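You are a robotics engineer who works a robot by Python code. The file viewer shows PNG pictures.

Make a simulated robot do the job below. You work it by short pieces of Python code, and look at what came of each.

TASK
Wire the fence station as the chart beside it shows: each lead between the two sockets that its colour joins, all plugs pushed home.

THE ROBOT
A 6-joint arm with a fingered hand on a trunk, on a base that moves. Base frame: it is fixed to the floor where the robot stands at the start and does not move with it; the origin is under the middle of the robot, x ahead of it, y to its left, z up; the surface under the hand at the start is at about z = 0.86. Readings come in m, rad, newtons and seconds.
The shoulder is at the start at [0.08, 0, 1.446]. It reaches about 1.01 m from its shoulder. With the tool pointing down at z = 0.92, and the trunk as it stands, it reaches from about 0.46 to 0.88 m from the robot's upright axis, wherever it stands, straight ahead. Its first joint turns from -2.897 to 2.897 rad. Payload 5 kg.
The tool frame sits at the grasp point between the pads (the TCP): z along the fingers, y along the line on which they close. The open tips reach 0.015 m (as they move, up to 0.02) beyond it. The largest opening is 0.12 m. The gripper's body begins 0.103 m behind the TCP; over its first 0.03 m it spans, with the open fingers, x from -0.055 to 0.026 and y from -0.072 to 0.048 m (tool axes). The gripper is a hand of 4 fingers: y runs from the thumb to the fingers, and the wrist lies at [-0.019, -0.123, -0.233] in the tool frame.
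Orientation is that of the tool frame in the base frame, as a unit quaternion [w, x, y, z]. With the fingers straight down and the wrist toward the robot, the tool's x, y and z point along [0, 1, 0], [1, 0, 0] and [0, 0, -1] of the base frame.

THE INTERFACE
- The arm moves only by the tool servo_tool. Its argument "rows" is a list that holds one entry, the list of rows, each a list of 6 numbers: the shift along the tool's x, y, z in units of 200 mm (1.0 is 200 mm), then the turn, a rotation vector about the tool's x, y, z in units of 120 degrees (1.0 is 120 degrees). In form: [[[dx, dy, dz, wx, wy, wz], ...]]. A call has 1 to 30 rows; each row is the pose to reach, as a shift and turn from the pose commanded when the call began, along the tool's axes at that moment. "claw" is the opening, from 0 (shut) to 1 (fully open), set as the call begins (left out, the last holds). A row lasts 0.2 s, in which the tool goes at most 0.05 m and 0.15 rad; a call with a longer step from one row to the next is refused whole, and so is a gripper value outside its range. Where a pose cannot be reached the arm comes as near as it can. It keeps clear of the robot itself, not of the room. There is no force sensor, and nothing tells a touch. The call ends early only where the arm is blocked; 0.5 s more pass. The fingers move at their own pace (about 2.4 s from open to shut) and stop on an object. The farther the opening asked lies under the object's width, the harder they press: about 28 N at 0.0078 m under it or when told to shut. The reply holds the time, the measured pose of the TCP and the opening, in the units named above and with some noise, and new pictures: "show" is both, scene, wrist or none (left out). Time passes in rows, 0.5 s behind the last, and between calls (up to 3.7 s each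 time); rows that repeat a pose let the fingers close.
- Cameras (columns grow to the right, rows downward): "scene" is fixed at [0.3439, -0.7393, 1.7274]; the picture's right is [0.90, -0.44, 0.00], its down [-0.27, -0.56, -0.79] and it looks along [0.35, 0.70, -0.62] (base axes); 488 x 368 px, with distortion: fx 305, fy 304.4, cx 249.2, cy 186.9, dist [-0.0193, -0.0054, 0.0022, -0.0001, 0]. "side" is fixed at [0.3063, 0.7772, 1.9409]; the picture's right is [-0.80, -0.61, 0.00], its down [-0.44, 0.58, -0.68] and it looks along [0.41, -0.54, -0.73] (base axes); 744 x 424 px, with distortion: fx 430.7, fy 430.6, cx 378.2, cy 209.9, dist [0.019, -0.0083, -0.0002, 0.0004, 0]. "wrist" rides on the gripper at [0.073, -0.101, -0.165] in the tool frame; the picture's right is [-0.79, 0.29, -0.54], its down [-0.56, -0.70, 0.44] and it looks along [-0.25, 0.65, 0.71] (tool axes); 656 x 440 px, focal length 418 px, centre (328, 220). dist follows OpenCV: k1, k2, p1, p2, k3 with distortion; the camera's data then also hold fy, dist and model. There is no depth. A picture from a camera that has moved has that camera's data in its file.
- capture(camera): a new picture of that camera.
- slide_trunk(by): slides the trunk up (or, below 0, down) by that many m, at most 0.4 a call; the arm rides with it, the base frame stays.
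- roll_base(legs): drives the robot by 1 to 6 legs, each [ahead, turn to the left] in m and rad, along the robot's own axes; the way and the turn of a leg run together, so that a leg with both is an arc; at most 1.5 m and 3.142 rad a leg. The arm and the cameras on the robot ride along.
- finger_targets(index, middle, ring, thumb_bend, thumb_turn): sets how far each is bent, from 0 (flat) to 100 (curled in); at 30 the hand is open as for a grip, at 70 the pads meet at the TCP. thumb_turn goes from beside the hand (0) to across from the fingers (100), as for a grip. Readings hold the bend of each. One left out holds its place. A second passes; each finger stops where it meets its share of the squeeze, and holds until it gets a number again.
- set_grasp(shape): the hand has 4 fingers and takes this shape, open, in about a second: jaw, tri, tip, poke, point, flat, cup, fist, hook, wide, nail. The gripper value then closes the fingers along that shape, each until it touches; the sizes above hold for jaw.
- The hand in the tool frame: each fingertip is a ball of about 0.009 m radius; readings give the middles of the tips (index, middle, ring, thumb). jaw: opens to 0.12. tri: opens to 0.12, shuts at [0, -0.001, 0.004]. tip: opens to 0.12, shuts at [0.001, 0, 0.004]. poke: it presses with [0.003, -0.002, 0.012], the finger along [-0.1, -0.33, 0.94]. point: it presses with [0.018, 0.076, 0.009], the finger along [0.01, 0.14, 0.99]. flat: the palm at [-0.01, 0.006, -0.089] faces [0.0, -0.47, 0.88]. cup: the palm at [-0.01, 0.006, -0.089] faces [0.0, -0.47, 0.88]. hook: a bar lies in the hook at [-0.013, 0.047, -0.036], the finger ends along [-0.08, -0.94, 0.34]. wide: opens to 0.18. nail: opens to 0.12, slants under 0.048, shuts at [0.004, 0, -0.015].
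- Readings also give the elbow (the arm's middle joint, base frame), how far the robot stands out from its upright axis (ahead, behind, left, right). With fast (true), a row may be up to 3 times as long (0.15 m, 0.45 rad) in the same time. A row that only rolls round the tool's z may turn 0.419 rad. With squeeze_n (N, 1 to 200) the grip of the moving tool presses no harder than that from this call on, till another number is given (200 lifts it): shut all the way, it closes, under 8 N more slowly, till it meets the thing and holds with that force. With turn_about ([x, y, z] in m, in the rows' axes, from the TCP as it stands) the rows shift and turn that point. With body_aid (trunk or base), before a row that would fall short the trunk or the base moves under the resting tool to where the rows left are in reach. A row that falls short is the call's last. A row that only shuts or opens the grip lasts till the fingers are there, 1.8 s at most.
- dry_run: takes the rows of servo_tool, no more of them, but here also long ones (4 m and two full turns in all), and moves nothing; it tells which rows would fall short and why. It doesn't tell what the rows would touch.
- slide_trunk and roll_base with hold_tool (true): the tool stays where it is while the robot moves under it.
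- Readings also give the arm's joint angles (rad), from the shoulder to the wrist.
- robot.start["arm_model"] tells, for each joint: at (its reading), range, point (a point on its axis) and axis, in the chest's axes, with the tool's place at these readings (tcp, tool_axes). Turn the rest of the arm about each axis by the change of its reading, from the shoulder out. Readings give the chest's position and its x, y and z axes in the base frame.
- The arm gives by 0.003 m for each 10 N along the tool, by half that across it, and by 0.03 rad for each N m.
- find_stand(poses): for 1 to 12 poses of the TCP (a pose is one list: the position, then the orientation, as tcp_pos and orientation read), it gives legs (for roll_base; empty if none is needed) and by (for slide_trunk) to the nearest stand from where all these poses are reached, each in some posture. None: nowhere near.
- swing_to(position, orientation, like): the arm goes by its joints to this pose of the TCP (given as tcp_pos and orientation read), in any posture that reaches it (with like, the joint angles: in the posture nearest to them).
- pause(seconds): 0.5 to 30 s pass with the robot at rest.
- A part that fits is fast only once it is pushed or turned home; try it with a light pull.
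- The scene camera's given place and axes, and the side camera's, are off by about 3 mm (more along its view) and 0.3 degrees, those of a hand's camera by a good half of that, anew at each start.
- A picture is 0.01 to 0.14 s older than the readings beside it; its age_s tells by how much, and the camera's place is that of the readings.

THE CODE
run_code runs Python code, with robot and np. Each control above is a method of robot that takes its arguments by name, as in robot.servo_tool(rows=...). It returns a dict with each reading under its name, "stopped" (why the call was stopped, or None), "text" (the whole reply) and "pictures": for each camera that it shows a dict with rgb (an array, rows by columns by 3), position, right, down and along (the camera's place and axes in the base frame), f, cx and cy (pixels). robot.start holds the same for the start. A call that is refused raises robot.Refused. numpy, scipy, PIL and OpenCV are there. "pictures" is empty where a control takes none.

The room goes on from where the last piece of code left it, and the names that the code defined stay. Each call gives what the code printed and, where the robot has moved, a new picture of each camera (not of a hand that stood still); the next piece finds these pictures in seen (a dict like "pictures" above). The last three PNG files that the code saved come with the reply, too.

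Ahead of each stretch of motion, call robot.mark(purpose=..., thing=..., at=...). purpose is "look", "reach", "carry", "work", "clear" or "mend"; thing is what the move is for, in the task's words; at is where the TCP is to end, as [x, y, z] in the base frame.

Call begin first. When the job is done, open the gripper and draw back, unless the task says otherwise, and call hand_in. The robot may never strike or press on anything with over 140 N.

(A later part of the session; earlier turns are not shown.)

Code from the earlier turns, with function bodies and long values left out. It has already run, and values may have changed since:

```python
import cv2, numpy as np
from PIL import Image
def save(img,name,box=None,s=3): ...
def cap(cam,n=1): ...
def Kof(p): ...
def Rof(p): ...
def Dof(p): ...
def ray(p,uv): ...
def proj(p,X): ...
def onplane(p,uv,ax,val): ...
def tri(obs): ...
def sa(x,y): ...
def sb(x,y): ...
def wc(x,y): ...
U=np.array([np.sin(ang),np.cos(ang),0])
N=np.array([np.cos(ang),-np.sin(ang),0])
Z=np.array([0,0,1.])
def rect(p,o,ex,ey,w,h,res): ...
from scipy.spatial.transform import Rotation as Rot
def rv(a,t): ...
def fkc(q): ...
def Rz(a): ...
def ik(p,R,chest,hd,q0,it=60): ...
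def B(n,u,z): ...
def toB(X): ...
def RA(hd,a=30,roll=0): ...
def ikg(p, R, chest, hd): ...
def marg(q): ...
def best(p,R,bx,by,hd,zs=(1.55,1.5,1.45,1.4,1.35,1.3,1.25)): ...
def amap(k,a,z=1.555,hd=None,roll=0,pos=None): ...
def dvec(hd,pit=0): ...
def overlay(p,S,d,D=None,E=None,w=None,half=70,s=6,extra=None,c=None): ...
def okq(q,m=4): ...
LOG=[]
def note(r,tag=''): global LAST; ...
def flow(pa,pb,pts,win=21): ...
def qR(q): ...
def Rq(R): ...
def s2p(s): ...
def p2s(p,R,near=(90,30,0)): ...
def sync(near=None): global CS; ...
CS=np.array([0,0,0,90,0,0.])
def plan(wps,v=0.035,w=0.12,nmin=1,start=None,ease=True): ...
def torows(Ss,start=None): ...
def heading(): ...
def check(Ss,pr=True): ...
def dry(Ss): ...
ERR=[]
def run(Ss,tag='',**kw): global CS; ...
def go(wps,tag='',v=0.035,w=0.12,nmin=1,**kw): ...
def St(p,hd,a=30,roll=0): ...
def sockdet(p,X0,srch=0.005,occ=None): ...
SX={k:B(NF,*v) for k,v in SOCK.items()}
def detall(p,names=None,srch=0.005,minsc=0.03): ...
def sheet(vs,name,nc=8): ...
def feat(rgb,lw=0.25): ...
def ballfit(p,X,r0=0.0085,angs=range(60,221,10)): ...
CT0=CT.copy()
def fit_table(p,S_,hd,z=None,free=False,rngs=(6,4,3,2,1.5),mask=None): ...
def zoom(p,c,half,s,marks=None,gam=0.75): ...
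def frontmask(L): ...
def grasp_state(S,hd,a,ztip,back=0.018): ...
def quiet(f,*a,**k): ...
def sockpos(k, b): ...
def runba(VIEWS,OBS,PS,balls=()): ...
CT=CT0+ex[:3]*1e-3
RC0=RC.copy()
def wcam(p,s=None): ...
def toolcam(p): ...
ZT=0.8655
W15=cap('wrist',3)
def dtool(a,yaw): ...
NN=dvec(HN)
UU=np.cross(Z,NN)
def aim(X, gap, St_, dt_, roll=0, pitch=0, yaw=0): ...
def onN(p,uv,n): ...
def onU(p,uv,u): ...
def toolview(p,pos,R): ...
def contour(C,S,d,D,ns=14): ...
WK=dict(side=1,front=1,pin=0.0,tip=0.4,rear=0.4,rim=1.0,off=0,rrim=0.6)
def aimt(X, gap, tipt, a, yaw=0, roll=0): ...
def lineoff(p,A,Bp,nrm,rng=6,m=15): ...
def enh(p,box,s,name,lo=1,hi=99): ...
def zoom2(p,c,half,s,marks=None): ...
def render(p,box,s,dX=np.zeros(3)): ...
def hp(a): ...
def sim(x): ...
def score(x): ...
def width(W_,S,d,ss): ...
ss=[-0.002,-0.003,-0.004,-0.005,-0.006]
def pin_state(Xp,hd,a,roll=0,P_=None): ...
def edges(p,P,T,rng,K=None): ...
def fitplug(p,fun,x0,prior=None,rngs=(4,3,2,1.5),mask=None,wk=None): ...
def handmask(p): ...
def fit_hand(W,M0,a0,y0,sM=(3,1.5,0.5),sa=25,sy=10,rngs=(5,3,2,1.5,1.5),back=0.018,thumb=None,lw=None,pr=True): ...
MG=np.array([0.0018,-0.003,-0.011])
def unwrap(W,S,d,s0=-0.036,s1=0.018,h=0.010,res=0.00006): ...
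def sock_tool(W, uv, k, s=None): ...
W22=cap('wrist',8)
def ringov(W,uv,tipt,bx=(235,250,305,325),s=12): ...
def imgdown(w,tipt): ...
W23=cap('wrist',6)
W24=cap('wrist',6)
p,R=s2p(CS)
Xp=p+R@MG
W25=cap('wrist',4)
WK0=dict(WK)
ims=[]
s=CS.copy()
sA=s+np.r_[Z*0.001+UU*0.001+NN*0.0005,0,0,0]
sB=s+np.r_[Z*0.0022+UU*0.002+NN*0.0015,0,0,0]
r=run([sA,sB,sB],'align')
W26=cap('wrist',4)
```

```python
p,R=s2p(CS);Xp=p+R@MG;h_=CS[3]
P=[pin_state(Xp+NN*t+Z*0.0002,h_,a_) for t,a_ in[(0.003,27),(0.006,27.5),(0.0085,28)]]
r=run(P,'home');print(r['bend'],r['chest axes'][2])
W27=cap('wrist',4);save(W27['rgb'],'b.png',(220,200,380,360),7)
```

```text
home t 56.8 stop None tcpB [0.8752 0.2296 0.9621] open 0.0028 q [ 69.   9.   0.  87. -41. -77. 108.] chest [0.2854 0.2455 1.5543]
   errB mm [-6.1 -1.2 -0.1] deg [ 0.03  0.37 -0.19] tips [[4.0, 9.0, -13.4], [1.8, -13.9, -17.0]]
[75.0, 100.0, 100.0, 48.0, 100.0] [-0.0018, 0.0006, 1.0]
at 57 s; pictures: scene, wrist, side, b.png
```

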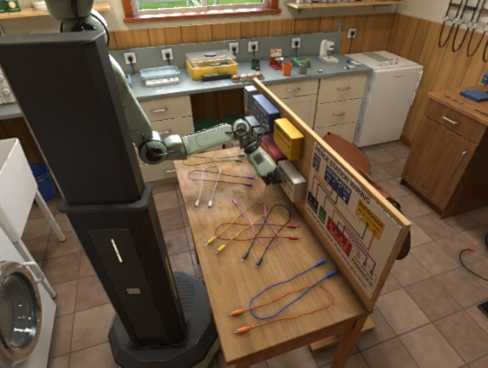

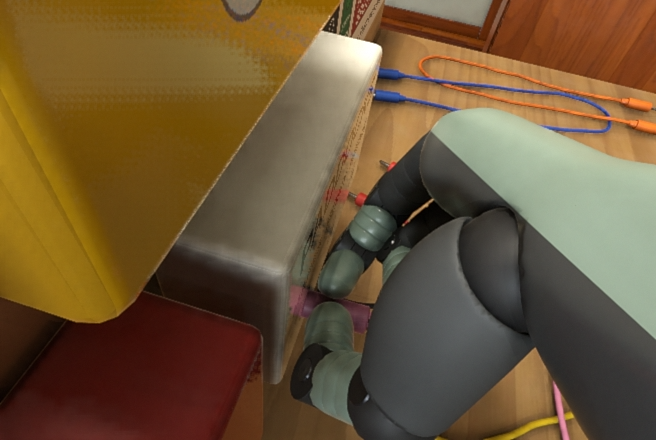

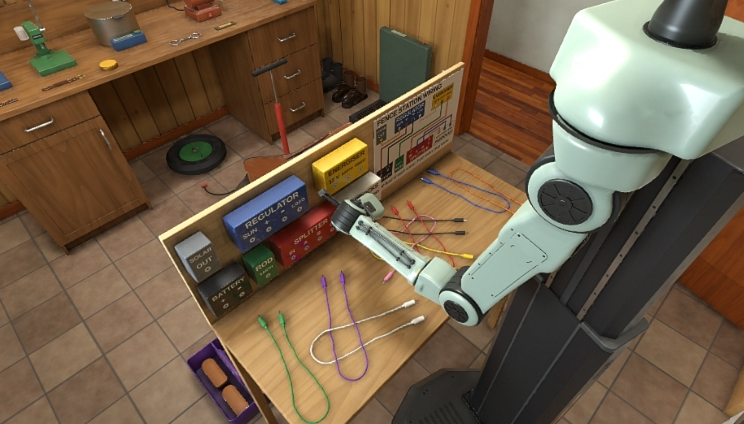

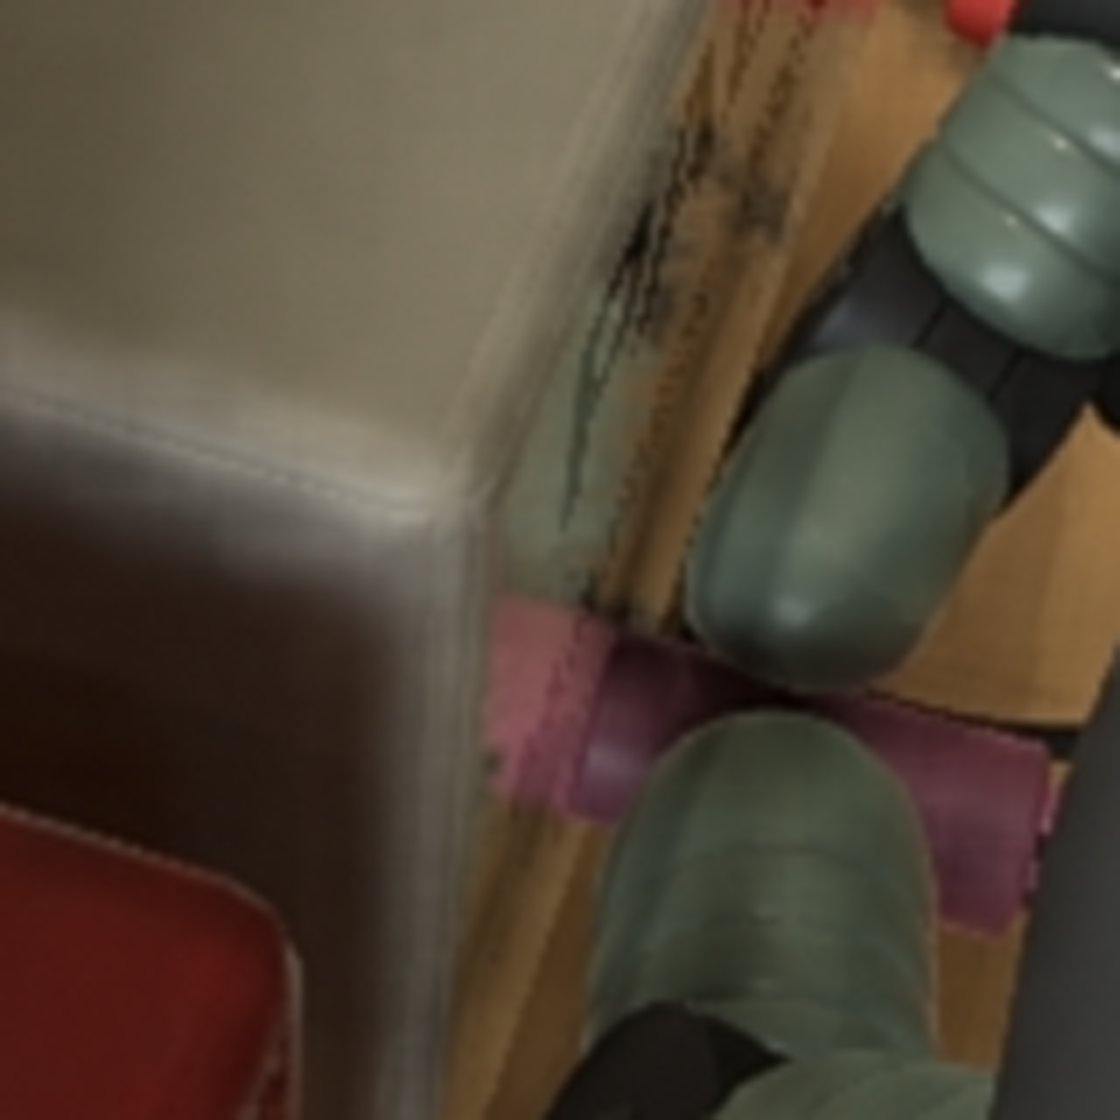

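```python
s=CS.copy()
P=[s-np.r_[NN*t,0,0,0] for t in(0.004,0.006,0.0075,0.009)]
r=run(P,'pull',claw=0.0,squeeze_n=4);print(r['bend'],r['chest axes'][2])
W28=cap('wrist',4);save(W28['rgb'],'b.png',(220,200,380,360),7)
```

```text
pull t 58.2 stop None tcpB [0.8736 0.2301 0.9634] open 0.0034 q [ 69.   8.   0.  88. -41. -77. 108.] chest [0.2886 0.2445 1.5544]
   errB mm [ 1.3 -0.7  1.2] deg [-0.06  0.04 -0.21] tips [[6.1, 10.2, -14.0], [3.7, -15.1, -15.9]]
[75.0, 99.0, 100.0, 48.0, 100.0] [0.0003, -0.0002, 1.0]
at 58 s; pictures: scene, wrist, side, b.png
```

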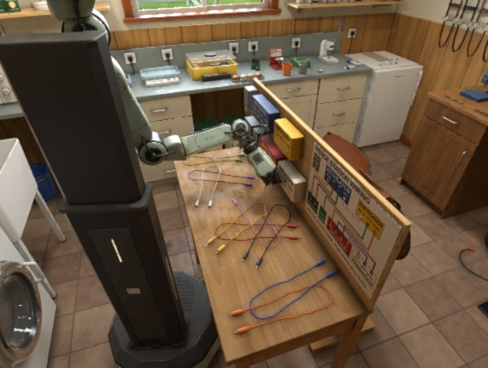

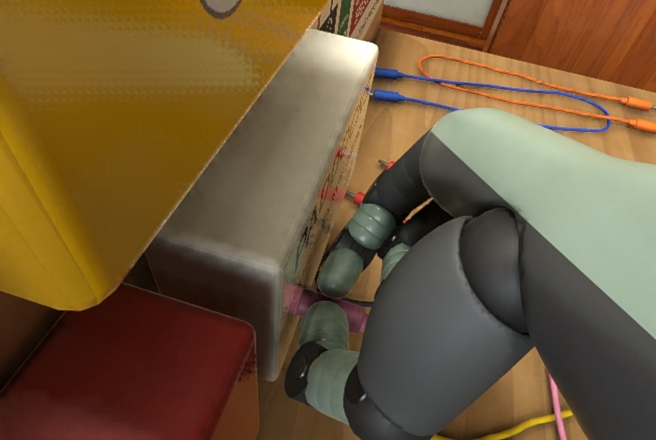

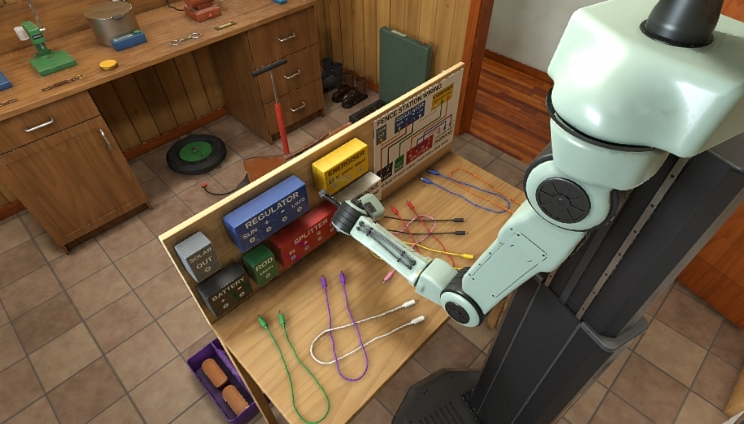

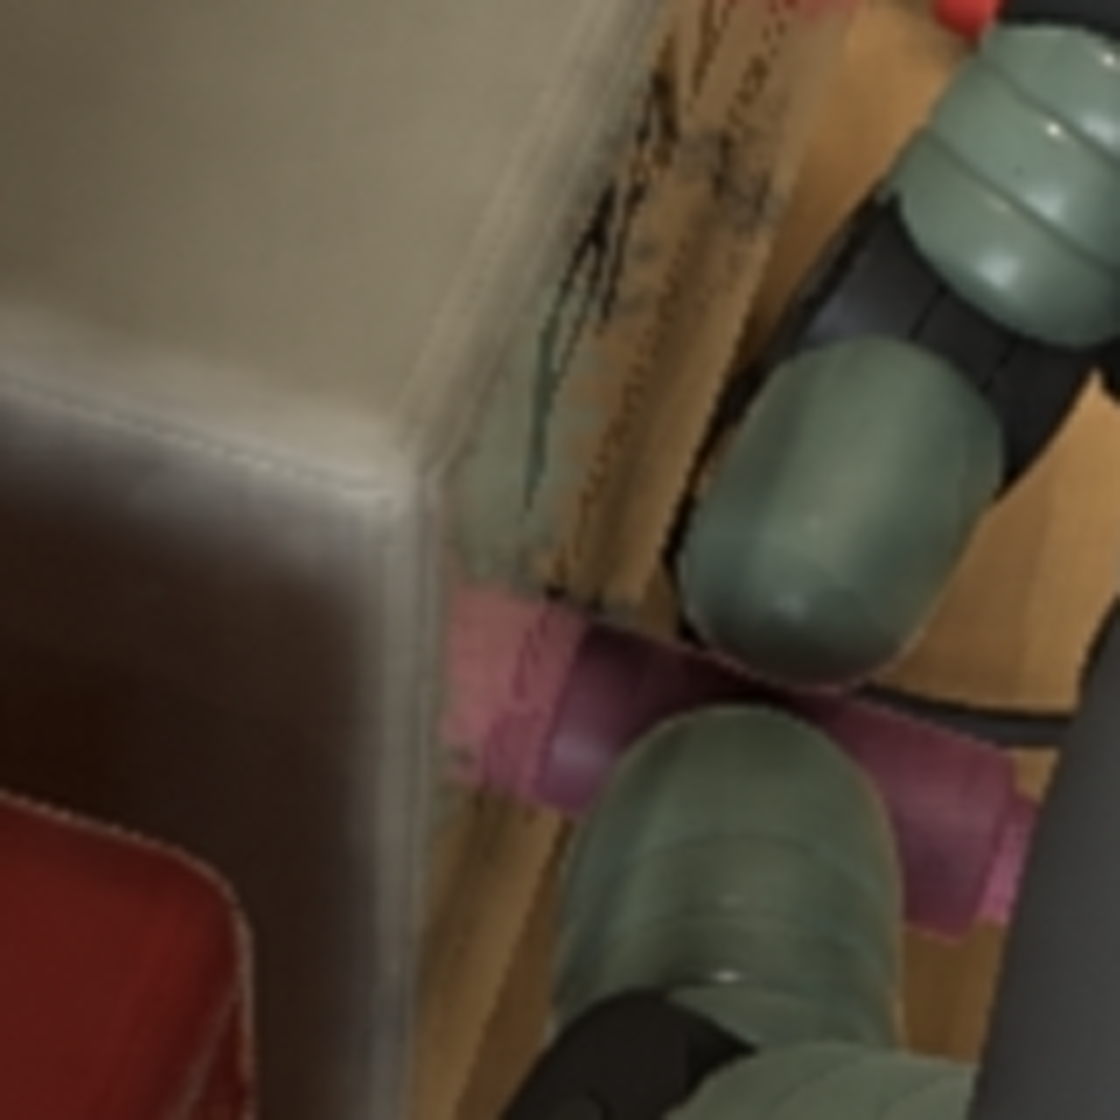

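```python
for tag,rr in LOG[-8:]:
    Rm=qR(rr['orientation']);Xp=np.array(rr['tcp_pos'])+Rm@np.array([0.0018,-0.0038,-0.0103])
    print(tag,(toB(Xp-SX['MARES'])*1e3).round(1),'sock in tool',(Rm.T@(SX['MARES']-rr['tcp_pos'])*1e3).round(1))
w=wcam(W28,np.array(LAST['tcp_pos']));Xt=w['Rt'].T@(SX['MARES']-w['tcp']);print(Xt*1e3,np.linalg.norm(Xt-CT),proj(w,SX['MARES']))
dt=w['Rt'].T@NN;print(np.degrees([np.arctan2(dt[2],dt[0]),np.arcsin(dt[1])]))
S,d,x,im=fit_hand(W28,Xt-0.018*dt,np.degrees(np.arctan2(dt[2],dt[0])),np.degrees(np.arcsin(dt[1])),sM=(1,3,3),sa=2,sy=2);print(np.linalg.norm(S-CT))
Image.fromarray(im).save('a.png')
WK.update(WK0)
w15=wcam(W15,np.array(LOG[17][1]['tcp_pos']));print(LOG[17][0])
S2,h2,im=fit_table(w15,[0.728,0.19,ZT],92,mask=lambda P,K,S,d:(proj(w15,P)[:,1]<437).astype(float));Image.fromarray(im).save('b.png')
S1=cap('side',3);Image.fromarray(rect(S1,B(0.95,0.75,ZT),-U,-N,1.1,0.48,0.0008)).save('c.png')
```

```text
level [-36.5   0.3   3. ] sock in tool [33.1 -4.9  8.8]
at hole [-34.5  -0.7   0. ] sock in tool [33.1 -6.1  3.9]
enter [-28.   -0.6  -0.3] sock in tool [27.4 -5.7  1. ]
push [-25.8  -0.5  -1.2] sock in tool [25.8 -5.4 -0.7]
push [-23.2  -2.   -0.2] sock in tool [22.7 -6.2 -0.3]
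align [-18.6   1.4   2.1] sock in tool [17.6 -2.8 -0.2]
home [-13.7   0.7   3.1] sock in tool [12.6 -3.4 -1.2]
pull [-15.4   1.2   4.3] sock in tool [13.4 -3.   0.7]
[13.3524 -2.9665  0.7269] 0.20082249139413824 [[298.1752 303.6235]]
[27.9045 -1.2704]
hand: x [-1.76 -2.15 -7.7  29.13 -4.45  0.  ] S [15.2 -6.1 -6.6] tip [26.9 -7.2 -0. ] dist 194.5 e 1.83
0.1927433589049442
lift
plug S [0.7266 0.1904 0.8655] hd 89.3 [ 6.5  30.   13.59] e 0.35
at 58 s; pictures: a.png, b.png, c.png
```

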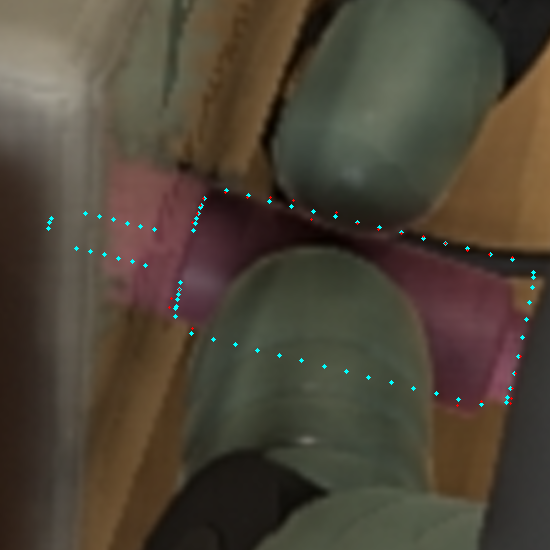

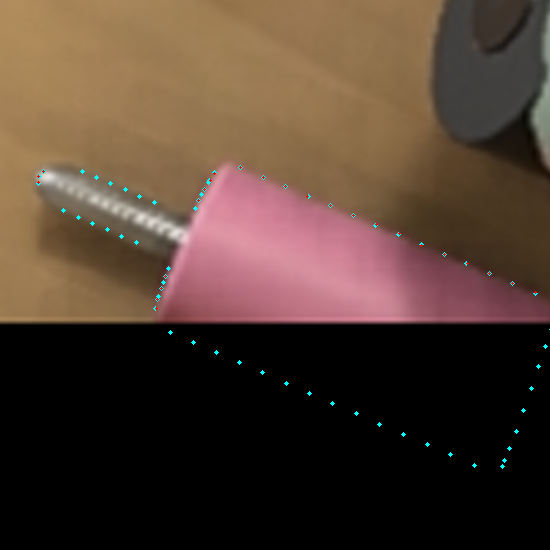

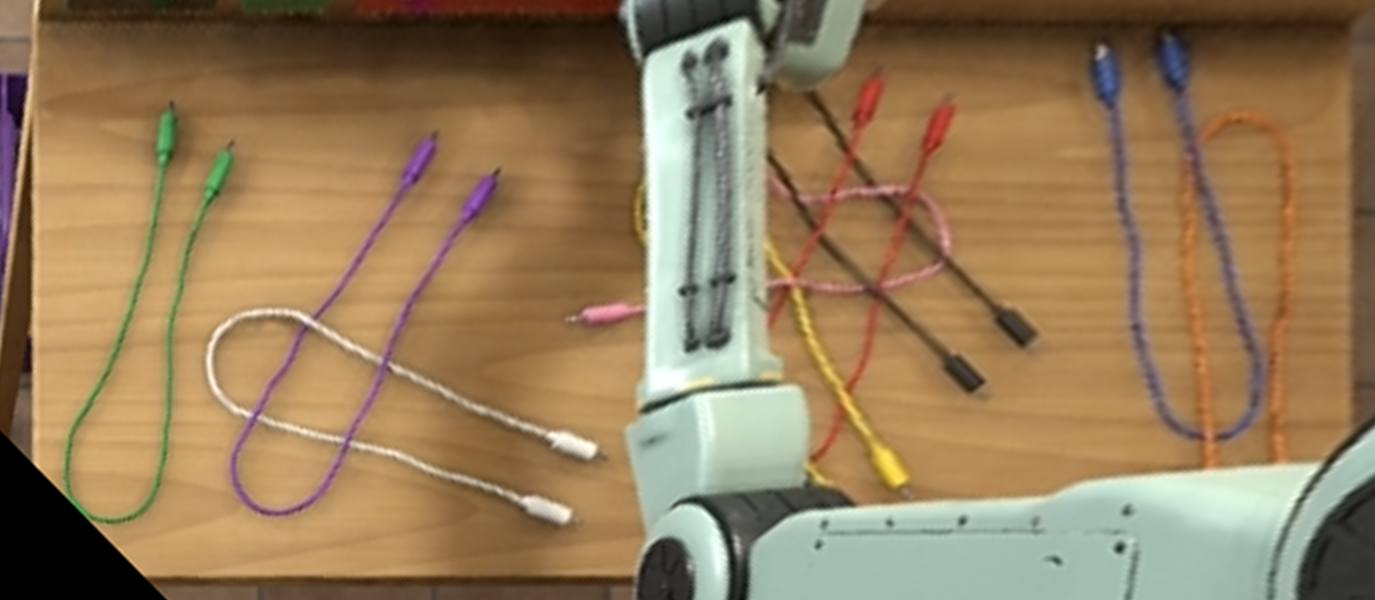

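```python
PP=np.array([0.0036,-0.002,-0.015]);AG=28
def grasp_state(S,hd,a=None,ztip=0.868,back=0.019,roll=0):
    a=AG if a is None else a
    X=S-dvec(hd)*back;X[2]=ztip;return St(X-RA(hd,a,roll)@PP,hd,a,roll)
def sh(s,n=0,u=0,z=0,hd=0,a=0,roll=0): return np.array(s)+np.r_[NN*n+UU*u+Z*z,hd,a,roll]
gs=grasp_state(S2,89.3)
robot.mark(purpose='clear',thing='pink plug in MARES',at=sh(CS,n=-0.03,z=0.02)[:3].tolist())
r=run([sh(CS,n=-0.002),sh(CS,n=-0.006,z=0.002),sh(CS,n=-0.016,z=0.01)],'release',claw=0.16,squeeze_n=200)
W29=cap('wrist',2);save(W29['rgb'],'a.png',(220,200,400,380),5)
robot.mark(purpose='reach',thing='pink lead, second plug',at=gs[:3].tolist())
P=plan([sh(CS,n=-0.05,z=0.015,hd=10),St(B(0.72,0.27,0.95),70,AG),sh(gs,z=0.035),sh(gs,z=0.012)]);check(P)
r=run(P,'pre pink2')
W30=cap('wrist',3);w=wcam(W30)
def tmask(w): 
    w=dict(w);w['thumb']=w['tcp']+w['Rt']@np.array(LAST['fingertips'][3]);return handmask(w)
S,h,im=fit_table(w,S2,89.3,mask=tmask(w));Image.fromarray(im).save('b.png');print(toB(S-S2)*1e3)
o,v=detall(w)
```

```text
release t 59.3 stop None tcpB [0.8545 0.2315 0.9726] open 0.0192 q [ 69.   6.   0.  93. -41. -79. 106.] chest [0.2871 0.2447 1.5534]
   errB mm [-1.8  0.6  0.4] deg [-0.06  0.04 -0.21] tips [[4.5, 17.8, -14.6], [4.5, -20.9, -15.9]]
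rows 17 qmin [ 70. -14.   0.  86. -39. -77. -42.] qmax [108.   3.   0. 113.  45. -54. 102.]
pre pink2 t 63.2 stop None tcpB [0.6992 0.2684 0.8676] open 0.0199 q [108.  -4.   0.  87.  45. -73. -42.] chest [0.2874 0.2448 1.5534]
   errB mm [-0.8  1.3  2.5] deg [-0.03  0.15  0.07] tips [[4.4, 18.9, -15.1], [3.4, -20.3, -16.5]]
plug S [0.7263 0.1885 0.8655] hd 91.3 [ 6.48 30.01 13.41] e 0.78
[-0.0766 -1.8876  0.    ]
at 63 s; pictures: scene, wrist, side, a.png, b.png
```

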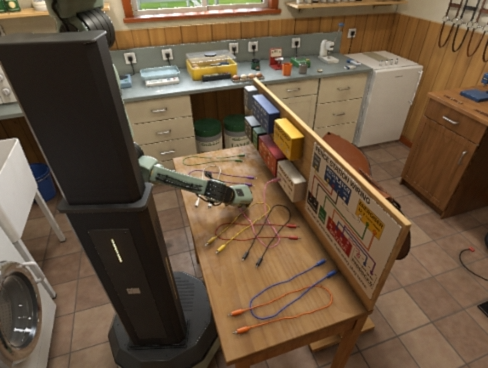

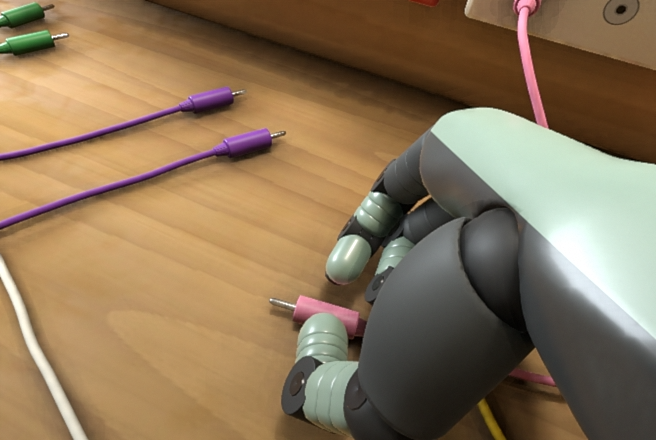

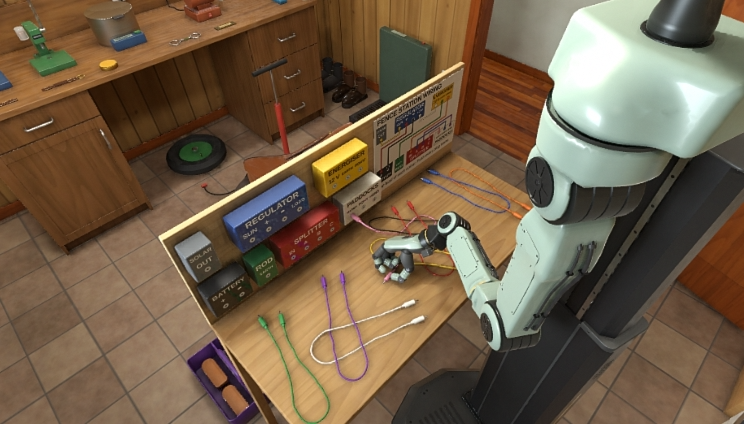

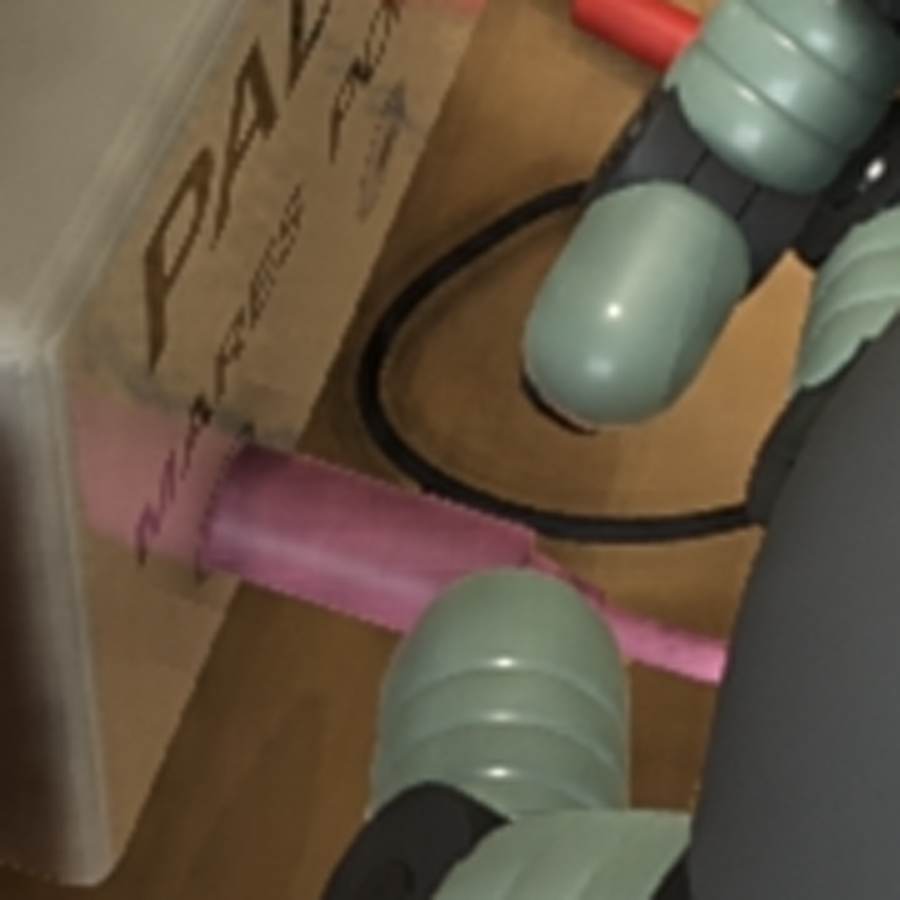

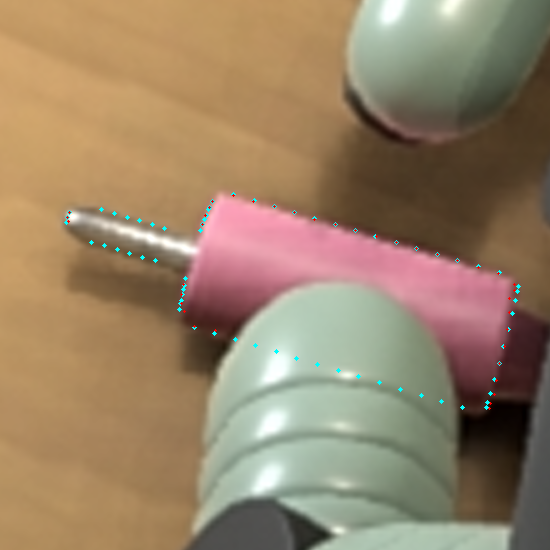

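```python
def fkw(rr,chest=None):
    A=np.array(rr['chest axes']).T;x,Rr,_,_=fkc(np.array(rr['joint angles']));return (np.array(rr['chest position']) if chest is None else chest)+A@x,A@Rr
ch=np.mean([rr['chest position'] for t,rr in LOG[2:19]],0);print(toB(ch))
k=0
for t,rr in LOG[2:]:
    x,Rr=fkw(rr,ch);e=ERR[k] if t not in('arc','nail') else np.zeros(6)
    if t not in('arc','nail'):k+=1
    print('%-10s'%t,'tcp-fk',(toB(rr['tcp_pos']-x)*1e3).round(1),'fk-cmd',(toB(x-rr['tcp_pos']+e[:3])*1e3).round(1),'chest',(toB(rr['chest position']-ch)*1e3).round(1),np.degrees(Rot.from_matrix(qR(rr['orientation'])@Rr.T).as_rotvec()).round(2),rr['trunk travel left (down, up)'])
```

```text
[0.2888 0.2438 1.5536]
arc        tcp-fk [-0.8  1.5  0.1] fk-cmd [ 0.8 -1.5 -0.1] chest [-0.6 -0.2 -1.4] [-0.09 -0.17  0.03] [-0.833, 0.007]
pre pink1  tcp-fk [-1.2  0.4 -0.9] fk-cmd [ 0.4 -1.2 -0.2] chest [-0.7 -0.3 -1.4] [ 0.12 -0.04  0.03] [-0.833, 0.007]
down pink1 tcp-fk [-0.8  0.7 -0.2] fk-cmd [ 1.  -2.2  1.8] chest [-1.6 -0.3 -0.2] [-0.18  0.08  0.07] [-0.833, 0.007]
close      tcp-fk [-0.7 -0.3 -0.3] fk-cmd [ 1.  -1.4  2.3] chest [-1.7 -0.3 -0.3] [-0.18 -0.02 -0.03] [-0.833, 0.007]
close2     tcp-fk [-2.5  1.3 -0.2] fk-cmd [ 1.2 -1.7  0.9] chest [0.5 0.2 0.3] [-0.11  0.08  0.05] [-0.833, 0.007]
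lift       tcp-fk [0.3 1.2 1.5] fk-cmd [-0.4 -2.2 -1.5] chest [0.5 0.1 0.3] [-0.07 -0.05 -0.02] [-0.833, 0.007]
down       tcp-fk [0.2 1.9 0.9] fk-cmd [ 0.7 -2.5  0.4] chest [ 0.5 -0.   0.3] [-0.08  0.04  0.01] [-0.833, 0.007]
close5     tcp-fk [-1.9  0.2 -0.3] fk-cmd [ 0.4 -2.2  0.7] chest [0.1 0.1 0.3] [-0.1   0.04 -0.07] [-0.833, 0.007]
lift       tcp-fk [-0.1  1.3  0.6] fk-cmd [-0.5 -1.3 -0.8] chest [0.5 0.1 0.3] [-0.05 -0.08 -0.04] [-0.833, 0.007]
nail       tcp-fk [-1.2  1.5 -0.5] fk-cmd [ 1.2 -1.5  0.5] chest [0.5 0.1 0.3] [-0.07  0.08 -0.03] [-0.833, 0.007]
narrow     tcp-fk [-0.4  0.5 -0.1] fk-cmd [ 0.6 -2.  -0.1] chest [0.3 0.2 0.3] [-0.05 -0.16 -0.05] [-0.833, 0.007]
down       tcp-fk [-1.2  1.7 -0.7] fk-cmd [ 2.5 -2.1  2.3] chest [0.3 0.  0.3] [-0.04  0.12  0.  ] [-0.833, 0.007]
close5     tcp-fk [-1.   0.4  0.9] fk-cmd [ 0.7 -1.3 -0.2] chest [0.4 0.1 0.3] [0.1  0.01 0.07] [-0.833, 0.007]
sink       tcp-fk [-0.7  0.5 -0.1] fk-cmd [ 1.6 -1.2  1.5] chest [0.  0.1 0.3] [0.05 0.07 0.05] [-0.833, 0.007]
close5     tcp-fk [-0.8  0.6 -0.5] fk-cmd [ 2.  -1.5  2.2] chest [0.1 0.1 0.3] [ 0.12 -0.    0.01] [-0.833, 0.007]
lift       tcp-fk [0.1 0.7 1.8] fk-cmd [ 0.1 -0.3 -1. ] chest [0.4 0.1 0.3] [-0.1  -0.04  0.  ] [-0.833, 0.007]
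pre MARES  tcp-fk [-0.4  1.2  0.4] fk-cmd [ 0.9 -1.7  0.5] chest [ 0.6 -0.   0.3] [ 0.01 -0.01  0.03] [-0.833, 0.007]
firm       tcp-fk [0.  1.3 1.1] fk-cmd [ 0.2 -1.7 -0.4] chest [0.6 0.1 0.3] [ 0.12 -0.01  0.12] [-0.833, 0.007]
at hole    tcp-fk [-0.9  1.   1.1] fk-cmd [ 1.6 -1.3 -0.1] chest [0.8 0.  0.3] [-0.    0.05  0.18] [-0.833, 0.007]
enter      tcp-fk [-1.7  1.7  0.4] fk-cmd [-0.4 -2.  -0.7] chest [-0.8  1.2  1.5] [-0.01  0.05  0.23] [-0.833, 0.007]
raise      tcp-fk [-0.3  1.9  0.7] fk-cmd [-0.6 -2.  -1.1] chest [-0.6  1.2  1.5] [-0.06 -0.14  0.05] [-0.833, 0.007]
level      tcp-fk [-1.3  1.6  0.2] fk-cmd [ 0.7 -1.5 -0.8] chest [-0.5  1.2  1.5] [0.09 0.04 0.16] [-0.833, 0.007]
at hole    tcp-fk [-1.9  2.1  0.1] fk-cmd [ 1.6 -1.9 -0.2] chest [-0.7  1.5  1.1] [ 0.1   0.13 -0.04] [-0.833, 0.007]
enter      tcp-fk [-1.8  0.4 -0.5] fk-cmd [ 1.4 -0.9  0.4] chest [-1.   1.6  1.1] [-0.05  0.14 -0.13] [-0.833, 0.007]
push       tcp-fk [-2.1  1.9 -1. ] fk-cmd [-1.  -2.3  0.1] chest [-2.5 -0.   1.1] [-0.07 -0.05  0.09] [-0.833, 0.007]
push       tcp-fk [-3.4 -0.5 -0.5] fk-cmd [-2.2 -1.4 -0.4] chest [-4.4  1.1  1.1] [-0.08  0.11 -0.08] [-0.833, 0.007]
align      tcp-fk [-1.2  1.8  0.5] fk-cmd [-1.3 -2.2 -1.3] chest [-1.3  0.7  0.4] [-0.08  0.05  0.08] [-0.833, 0.007]
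home       tcp-fk [-4.3  1.7  0.1] fk-cmd [-1.8 -2.9 -0.3] chest [-3.4  1.7  0.7] [0.08 0.18 0.09] [-0.833, 0.007]
pull       tcp-fk [0.1 0.5 1.4] fk-cmd [ 1.2 -1.2 -0.2] chest [-0.1  0.7  0.8] [-0.11 -0.04  0.  ] [-0.833, 0.007]
release    tcp-fk [-1.8  1.7  2. ] fk-cmd [-0.  -1.1 -1.7] chest [-1.7  0.9 -0.2] [-0.11 -0.2  -0.09] [-0.833, 0.007]
pre pink2  tcp-fk [-1.5  0.9  0.6] fk-cmd [0.7 0.4 2. ] chest [-1.4  0.9 -0.2] [0.08 0.1  0.  ] [-0.833, 0.007]
at 63 s; pictures: none, as the robot has not moved
```

```python
CHS=[np.array(rr['chest position']) for t,rr in LOG[2:21]];FB=[np.array(rr['tcp_pos'])-fkw(rr,np.mean(CHS,0))[0] for t,rr in LOG[2:21]]
CH=np.mean(CHS,0);FBIAS=np.mean(FB,0);print(toB(FBIAS)*1e3)
def west(W,rr=None,free=True):
    rr=rr or LAST;Rt=Rof(W).T@RC0
    pm=0.5*(np.array(rr['tcp_pos'])+W['position']-Rt@CT0)
    if free: pm=0.55*pm+0.45*(fkw(rr,CH)[0]+FBIAS)
    return wcam(W,pm)
w=west(W30);S,h,im=fit_table(w,S2,90,mask=tmask(w));print(toB(w['tcp']-CS[:3])*1e3)
gs=grasp_state(S,h,ztip=0.867)
r=run(plan([gs],v=0.007),'down')
W31=cap('wrist',2)
r=run([CS.copy()],'close5',claw=0.0,squeeze_n=5);print(r['bend'])
W32=cap('wrist',3)
def crop(W,box=(240,220,420,400),s=4): return cv2.resize(W['rgb'][box[1]:box[3],box[0]:box[2]],None,fx=s,fy=s,interpolation=cv2.INTER_CUBIC)
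sheet([crop(W31),crop(W32)],'a.png')
w=west(W32);S,h,im=fit_table(w,S,h,mask=tmask(w));Image.fromarray(im).save('b.png')
TS=w['Rt'].T@(S-w['tcp']);Td=w['Rt'].T@dvec(h);print('S',TS*1e3,'M',(TS-0.018*Td)*1e3,np.degrees([np.arctan2(Td[2],Td[0]),np.arcsin(Td[1])]),'tcp z',w['tcp'][2])
```

```text
[-0.8     0.9182  0.2281]
plug S [0.7274 0.1904 0.8655] hd 91.4 [ 6.49 30.2  13.5 ] e 0.79
[-0.0709  1.6168  1.7198]
down t 64.4 stop None tcpB [0.7005 0.2679 0.8549] open 0.0205 q [108.  -3.   0.  83.  46. -73. -45.] chest [0.2869 0.2449 1.5534]
   errB mm [-0.8  0.5  2.8] deg [-0.07 -0.09 -0.09] tips [[4.4, 18.9, -15.1], [3.2, -19.2, -16.6]]
close5 t 65.1 stop None tcpB [0.7003 0.2678 0.8549] open 0.0099 q [108.  -3.   0.  83.  46. -73. -45.] chest [0.2868 0.2448 1.5534]
   errB mm [-0.9  0.4  2.8] deg [-0.11  0.01  0.19] tips [[5.4, 11.6, -14.0], [2.7, -16.6, -17.3]]
[74.0, 93.0, 95.0, 48.0, 100.0]
plug S [0.7284 0.1904 0.8655] hd 93.7 [ 6.52 30.26 13.64] e 0.90
S [17.9046 -0.9091 -2.5712] M [  2.0009  -0.2166 -10.9731] [27.8475 -2.2047] tcp z 0.8548637218518681
at 65 s; pictures: scene, wrist, side, a.png, b.png
```

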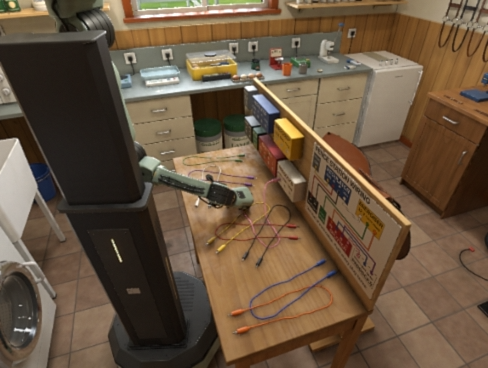

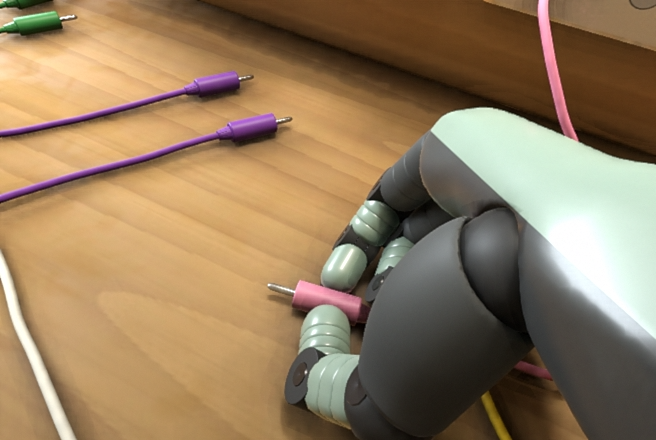

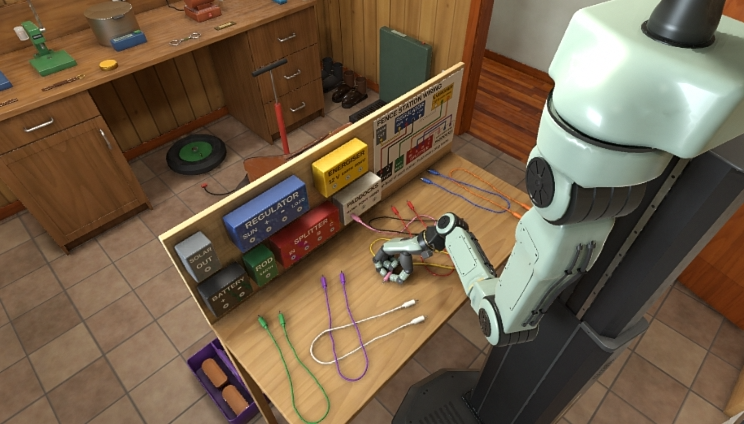

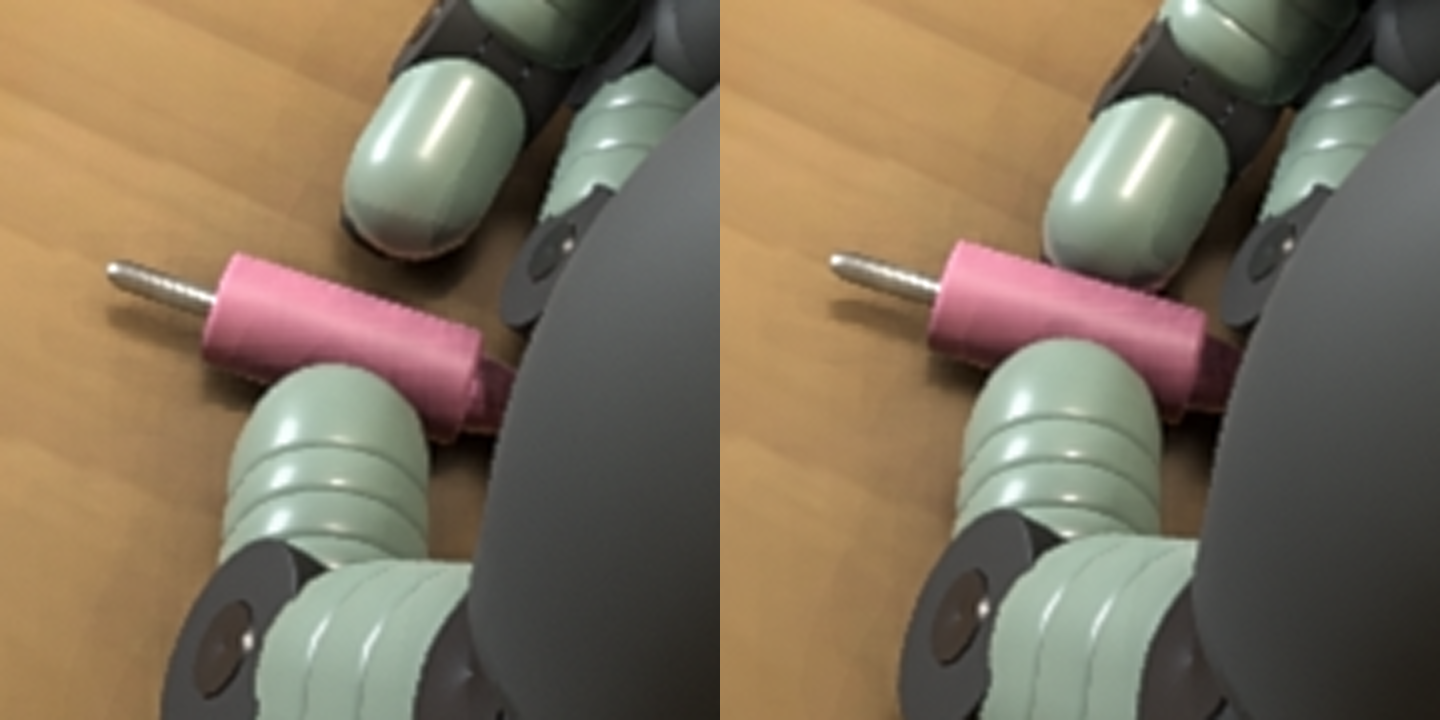

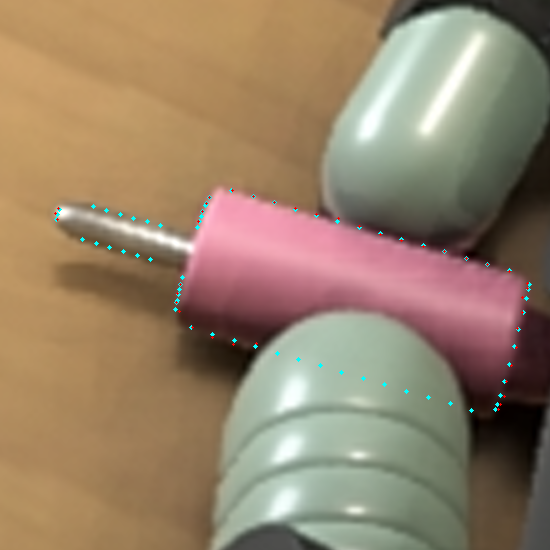

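```python
TIP0=np.array([0.0297,-0.0035,0.003])
s1=aimt(SX['C'],0.015,TIP0,27,-2)
robot.mark(purpose='carry',thing='pink lead, second plug, to SPLITTER C',at=s1[:3].tolist())
P=plan([sh(CS,z=0.04),St(B(0.75,0.30,0.955),40,27),sh(s1,n=-0.03),s1]);P=np.vstack([sh(CS,z=0.002),sh(CS,z=0.008),plan([sh(CS,z=0.05),St(B(0.75,0.30,0.955),40,27),sh(s1,n=-0.03),s1],start=sh(CS,z=0.008))]);check(P)
r=run(P,'pre C',claw=0.0,squeeze_n=26)
W33=cap('wrist',4)
S,d,x,im=fit_hand(W33,MG,26,-3)
def unw(W,S,d):
    u=unwrap(W,S,d).astype(np.float32);return np.clip(u/np.percentile(u,95)*230,0,255).astype(np.uint8)
sheet([crop(W33,(200,220,380,400)),im],'a.png');Image.fromarray(unw(W33,S,d)).save('b.png')
o,v=detall(west(W33),srch=0.008);sheet(v,'c.png')
```

```text
rows 19 qmin [ 57. -16.   0.  83. -43. -86. -45.] qmax [108.   7.   0. 112.  46. -51. 116.]
pre C t 69.4 stop None tcpB [0.8435 0.3119 0.9581] open 0.0034 q [ 58.   7.   0.  90. -43. -86. 116.] chest [0.287  0.2447 1.5544]
   errB mm [ 0.3  0.5 -0.1] deg [ 0.17  0.33 -0.07] tips [[6.2, 9.0, -13.7], [3.1, -13.4, -16.4]]
hand: x [ 0.55  1.37  0.26 21.75 -5.2  -0.35] S [18.8 -3.3 -3.9] tip [31.3 -4.5  1.1] dist 195.8 e 1.21
   B [192.6 376.6] [-0.  -1.9 -4.5] 0.048
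   C [240.58 277.91] [-0.  -3.2 -4.2] 0.048
   MARES [289.3  181.09] [-0.   3.3 -7.1] 0.021
   PONY [315.73 123.66] [-0.  -5.6 -3.9] 0.016
   HERD [333.47  86.85] [-0.  -6.7 -3.3] 0.015
at 69 s; pictures: scene, wrist, side, a.png, b.png, c.png
```

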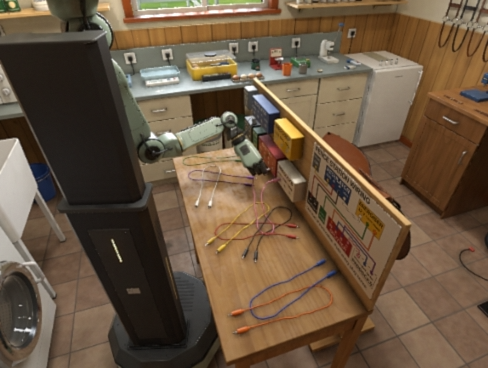

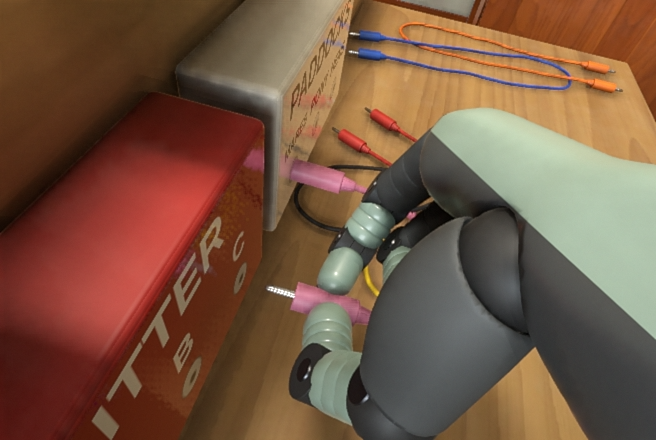

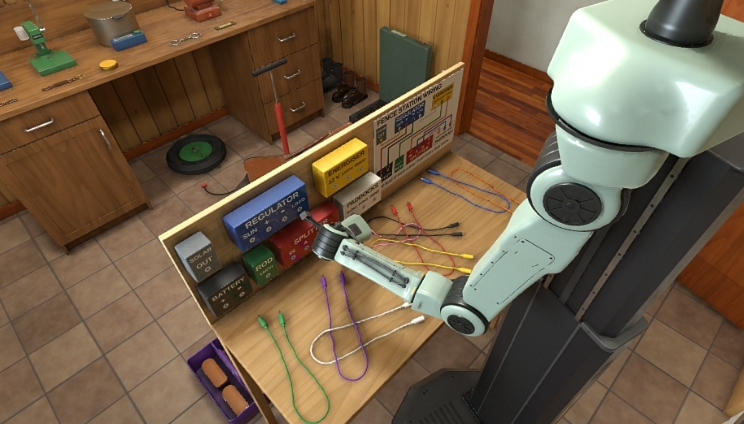

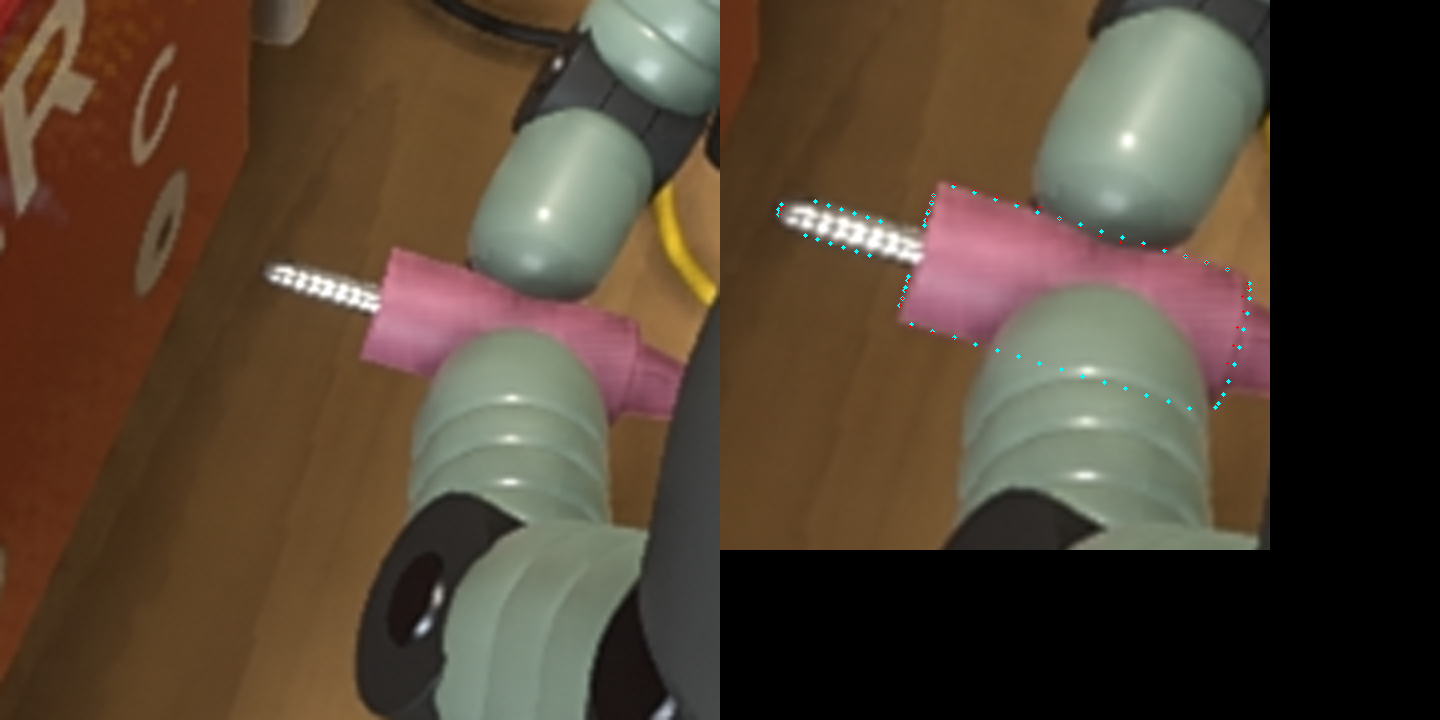

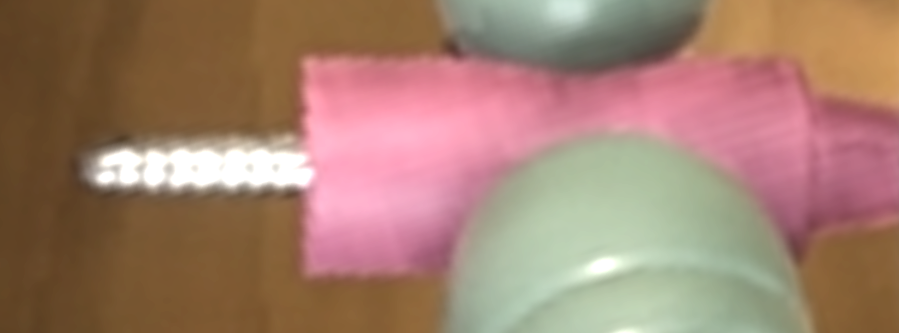

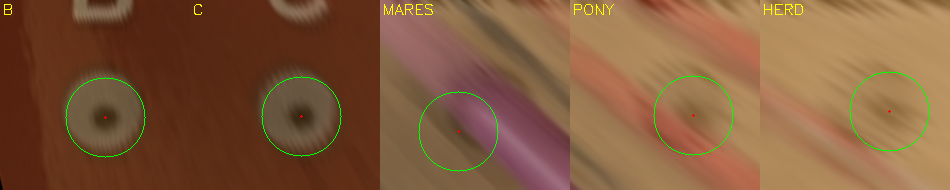

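```python
print(width(W33,S,d,ss))
HS,Hd=S,d
def tipof(S,d): return S+d*0.0135
def sock_cmd(W,uv,k,free=True):
    # socket in the commanded frame: direction from the picture, distance from the best pose
    w=west(W,free=free);dist=np.linalg.norm(SX[k]-w['position']);Xt=CT+ray(toolcam(W),uv)*dist
    X=CS[:3]+w['Rt']@Xt
    print('sock in tool',(Xt*1e3).round(1),'dist %.1f'%(dist*1e3),'vs map',(toB(w['tcp']+w['Rt']@Xt-SX[k])*1e3).round(1),'act-cmd',(toB(w['tcp']-CS[:3])*1e3).round(1));return X,Xt,w
Xw,Xt,w=sock_cmd(W33,o['C'] if 'C' in o else (240.58,277.91),'C')
tipt=tipof(HS,Hd);s1=aimt(Xw,0.003,tipt,26,-2.5);print(toB(s1[:3]-CS[:3])*1e3)
robot.mark(purpose='work',thing='pink plug into SPLITTER C',at=sh(s1,n=0.017)[:3].tolist())
r=go([s1],'at hole',v=0.006)
W34=cap('wrist',4)
o,v=detall(west(W34),['C','B'],srch=0.012)
Image.fromarray(ringov(W34,o['C'],tipt)).save('a.png')
S,d,x,im=fit_hand(W34,MG,22,-5);Image.fromarray(unw(W34,S,d)).save('b.png')
Xw,Xt,w=sock_cmd(W34,o['C'],'C');print('tip-socket',(toB(w['Rt']@(tipof(S,d)-Xt))*1e3).round(1),(toB(w['Rt']@(tipt-Xt))*1e3).round(1))
```

```text
[13.37 13.35 13.34 13.3  13.25]
sock in tool [41.7 -3.1  8.7] dist 200.9 vs map [-1.1 -0.7  0.1] act-cmd [ 0.5  0.3 -0.1]
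[ 9.4809 -1.7065 -1.7977]
at hole t 70.4 stop None tcpB [0.8534 0.3101 0.9567] open 0.0034 q [ 58.   9.   0.  87. -43. -86. 116.] chest [0.2875 0.2449 1.5544]
   errB mm [0.8 0.3 0.3] deg [-0.15  0.01  0.01] tips [[6.2, 9.0, -13.7], [3.1, -13.4, -16.4]]
   C [257.86 284.18] [-0.  -5.3 -7.2] 0.028
   B [213.06 386.02] [-0.  -3.4 -7.6] 0.04
Traceback (most recent call last):
  File "code60", line 16, in <module>
    Image.fromarray(ringov(W34,o['C'],tipt)).save('a.png')
                               ~^^^^^
KeyError: 'C'
at 70 s; pictures: scene, wrist, side
```

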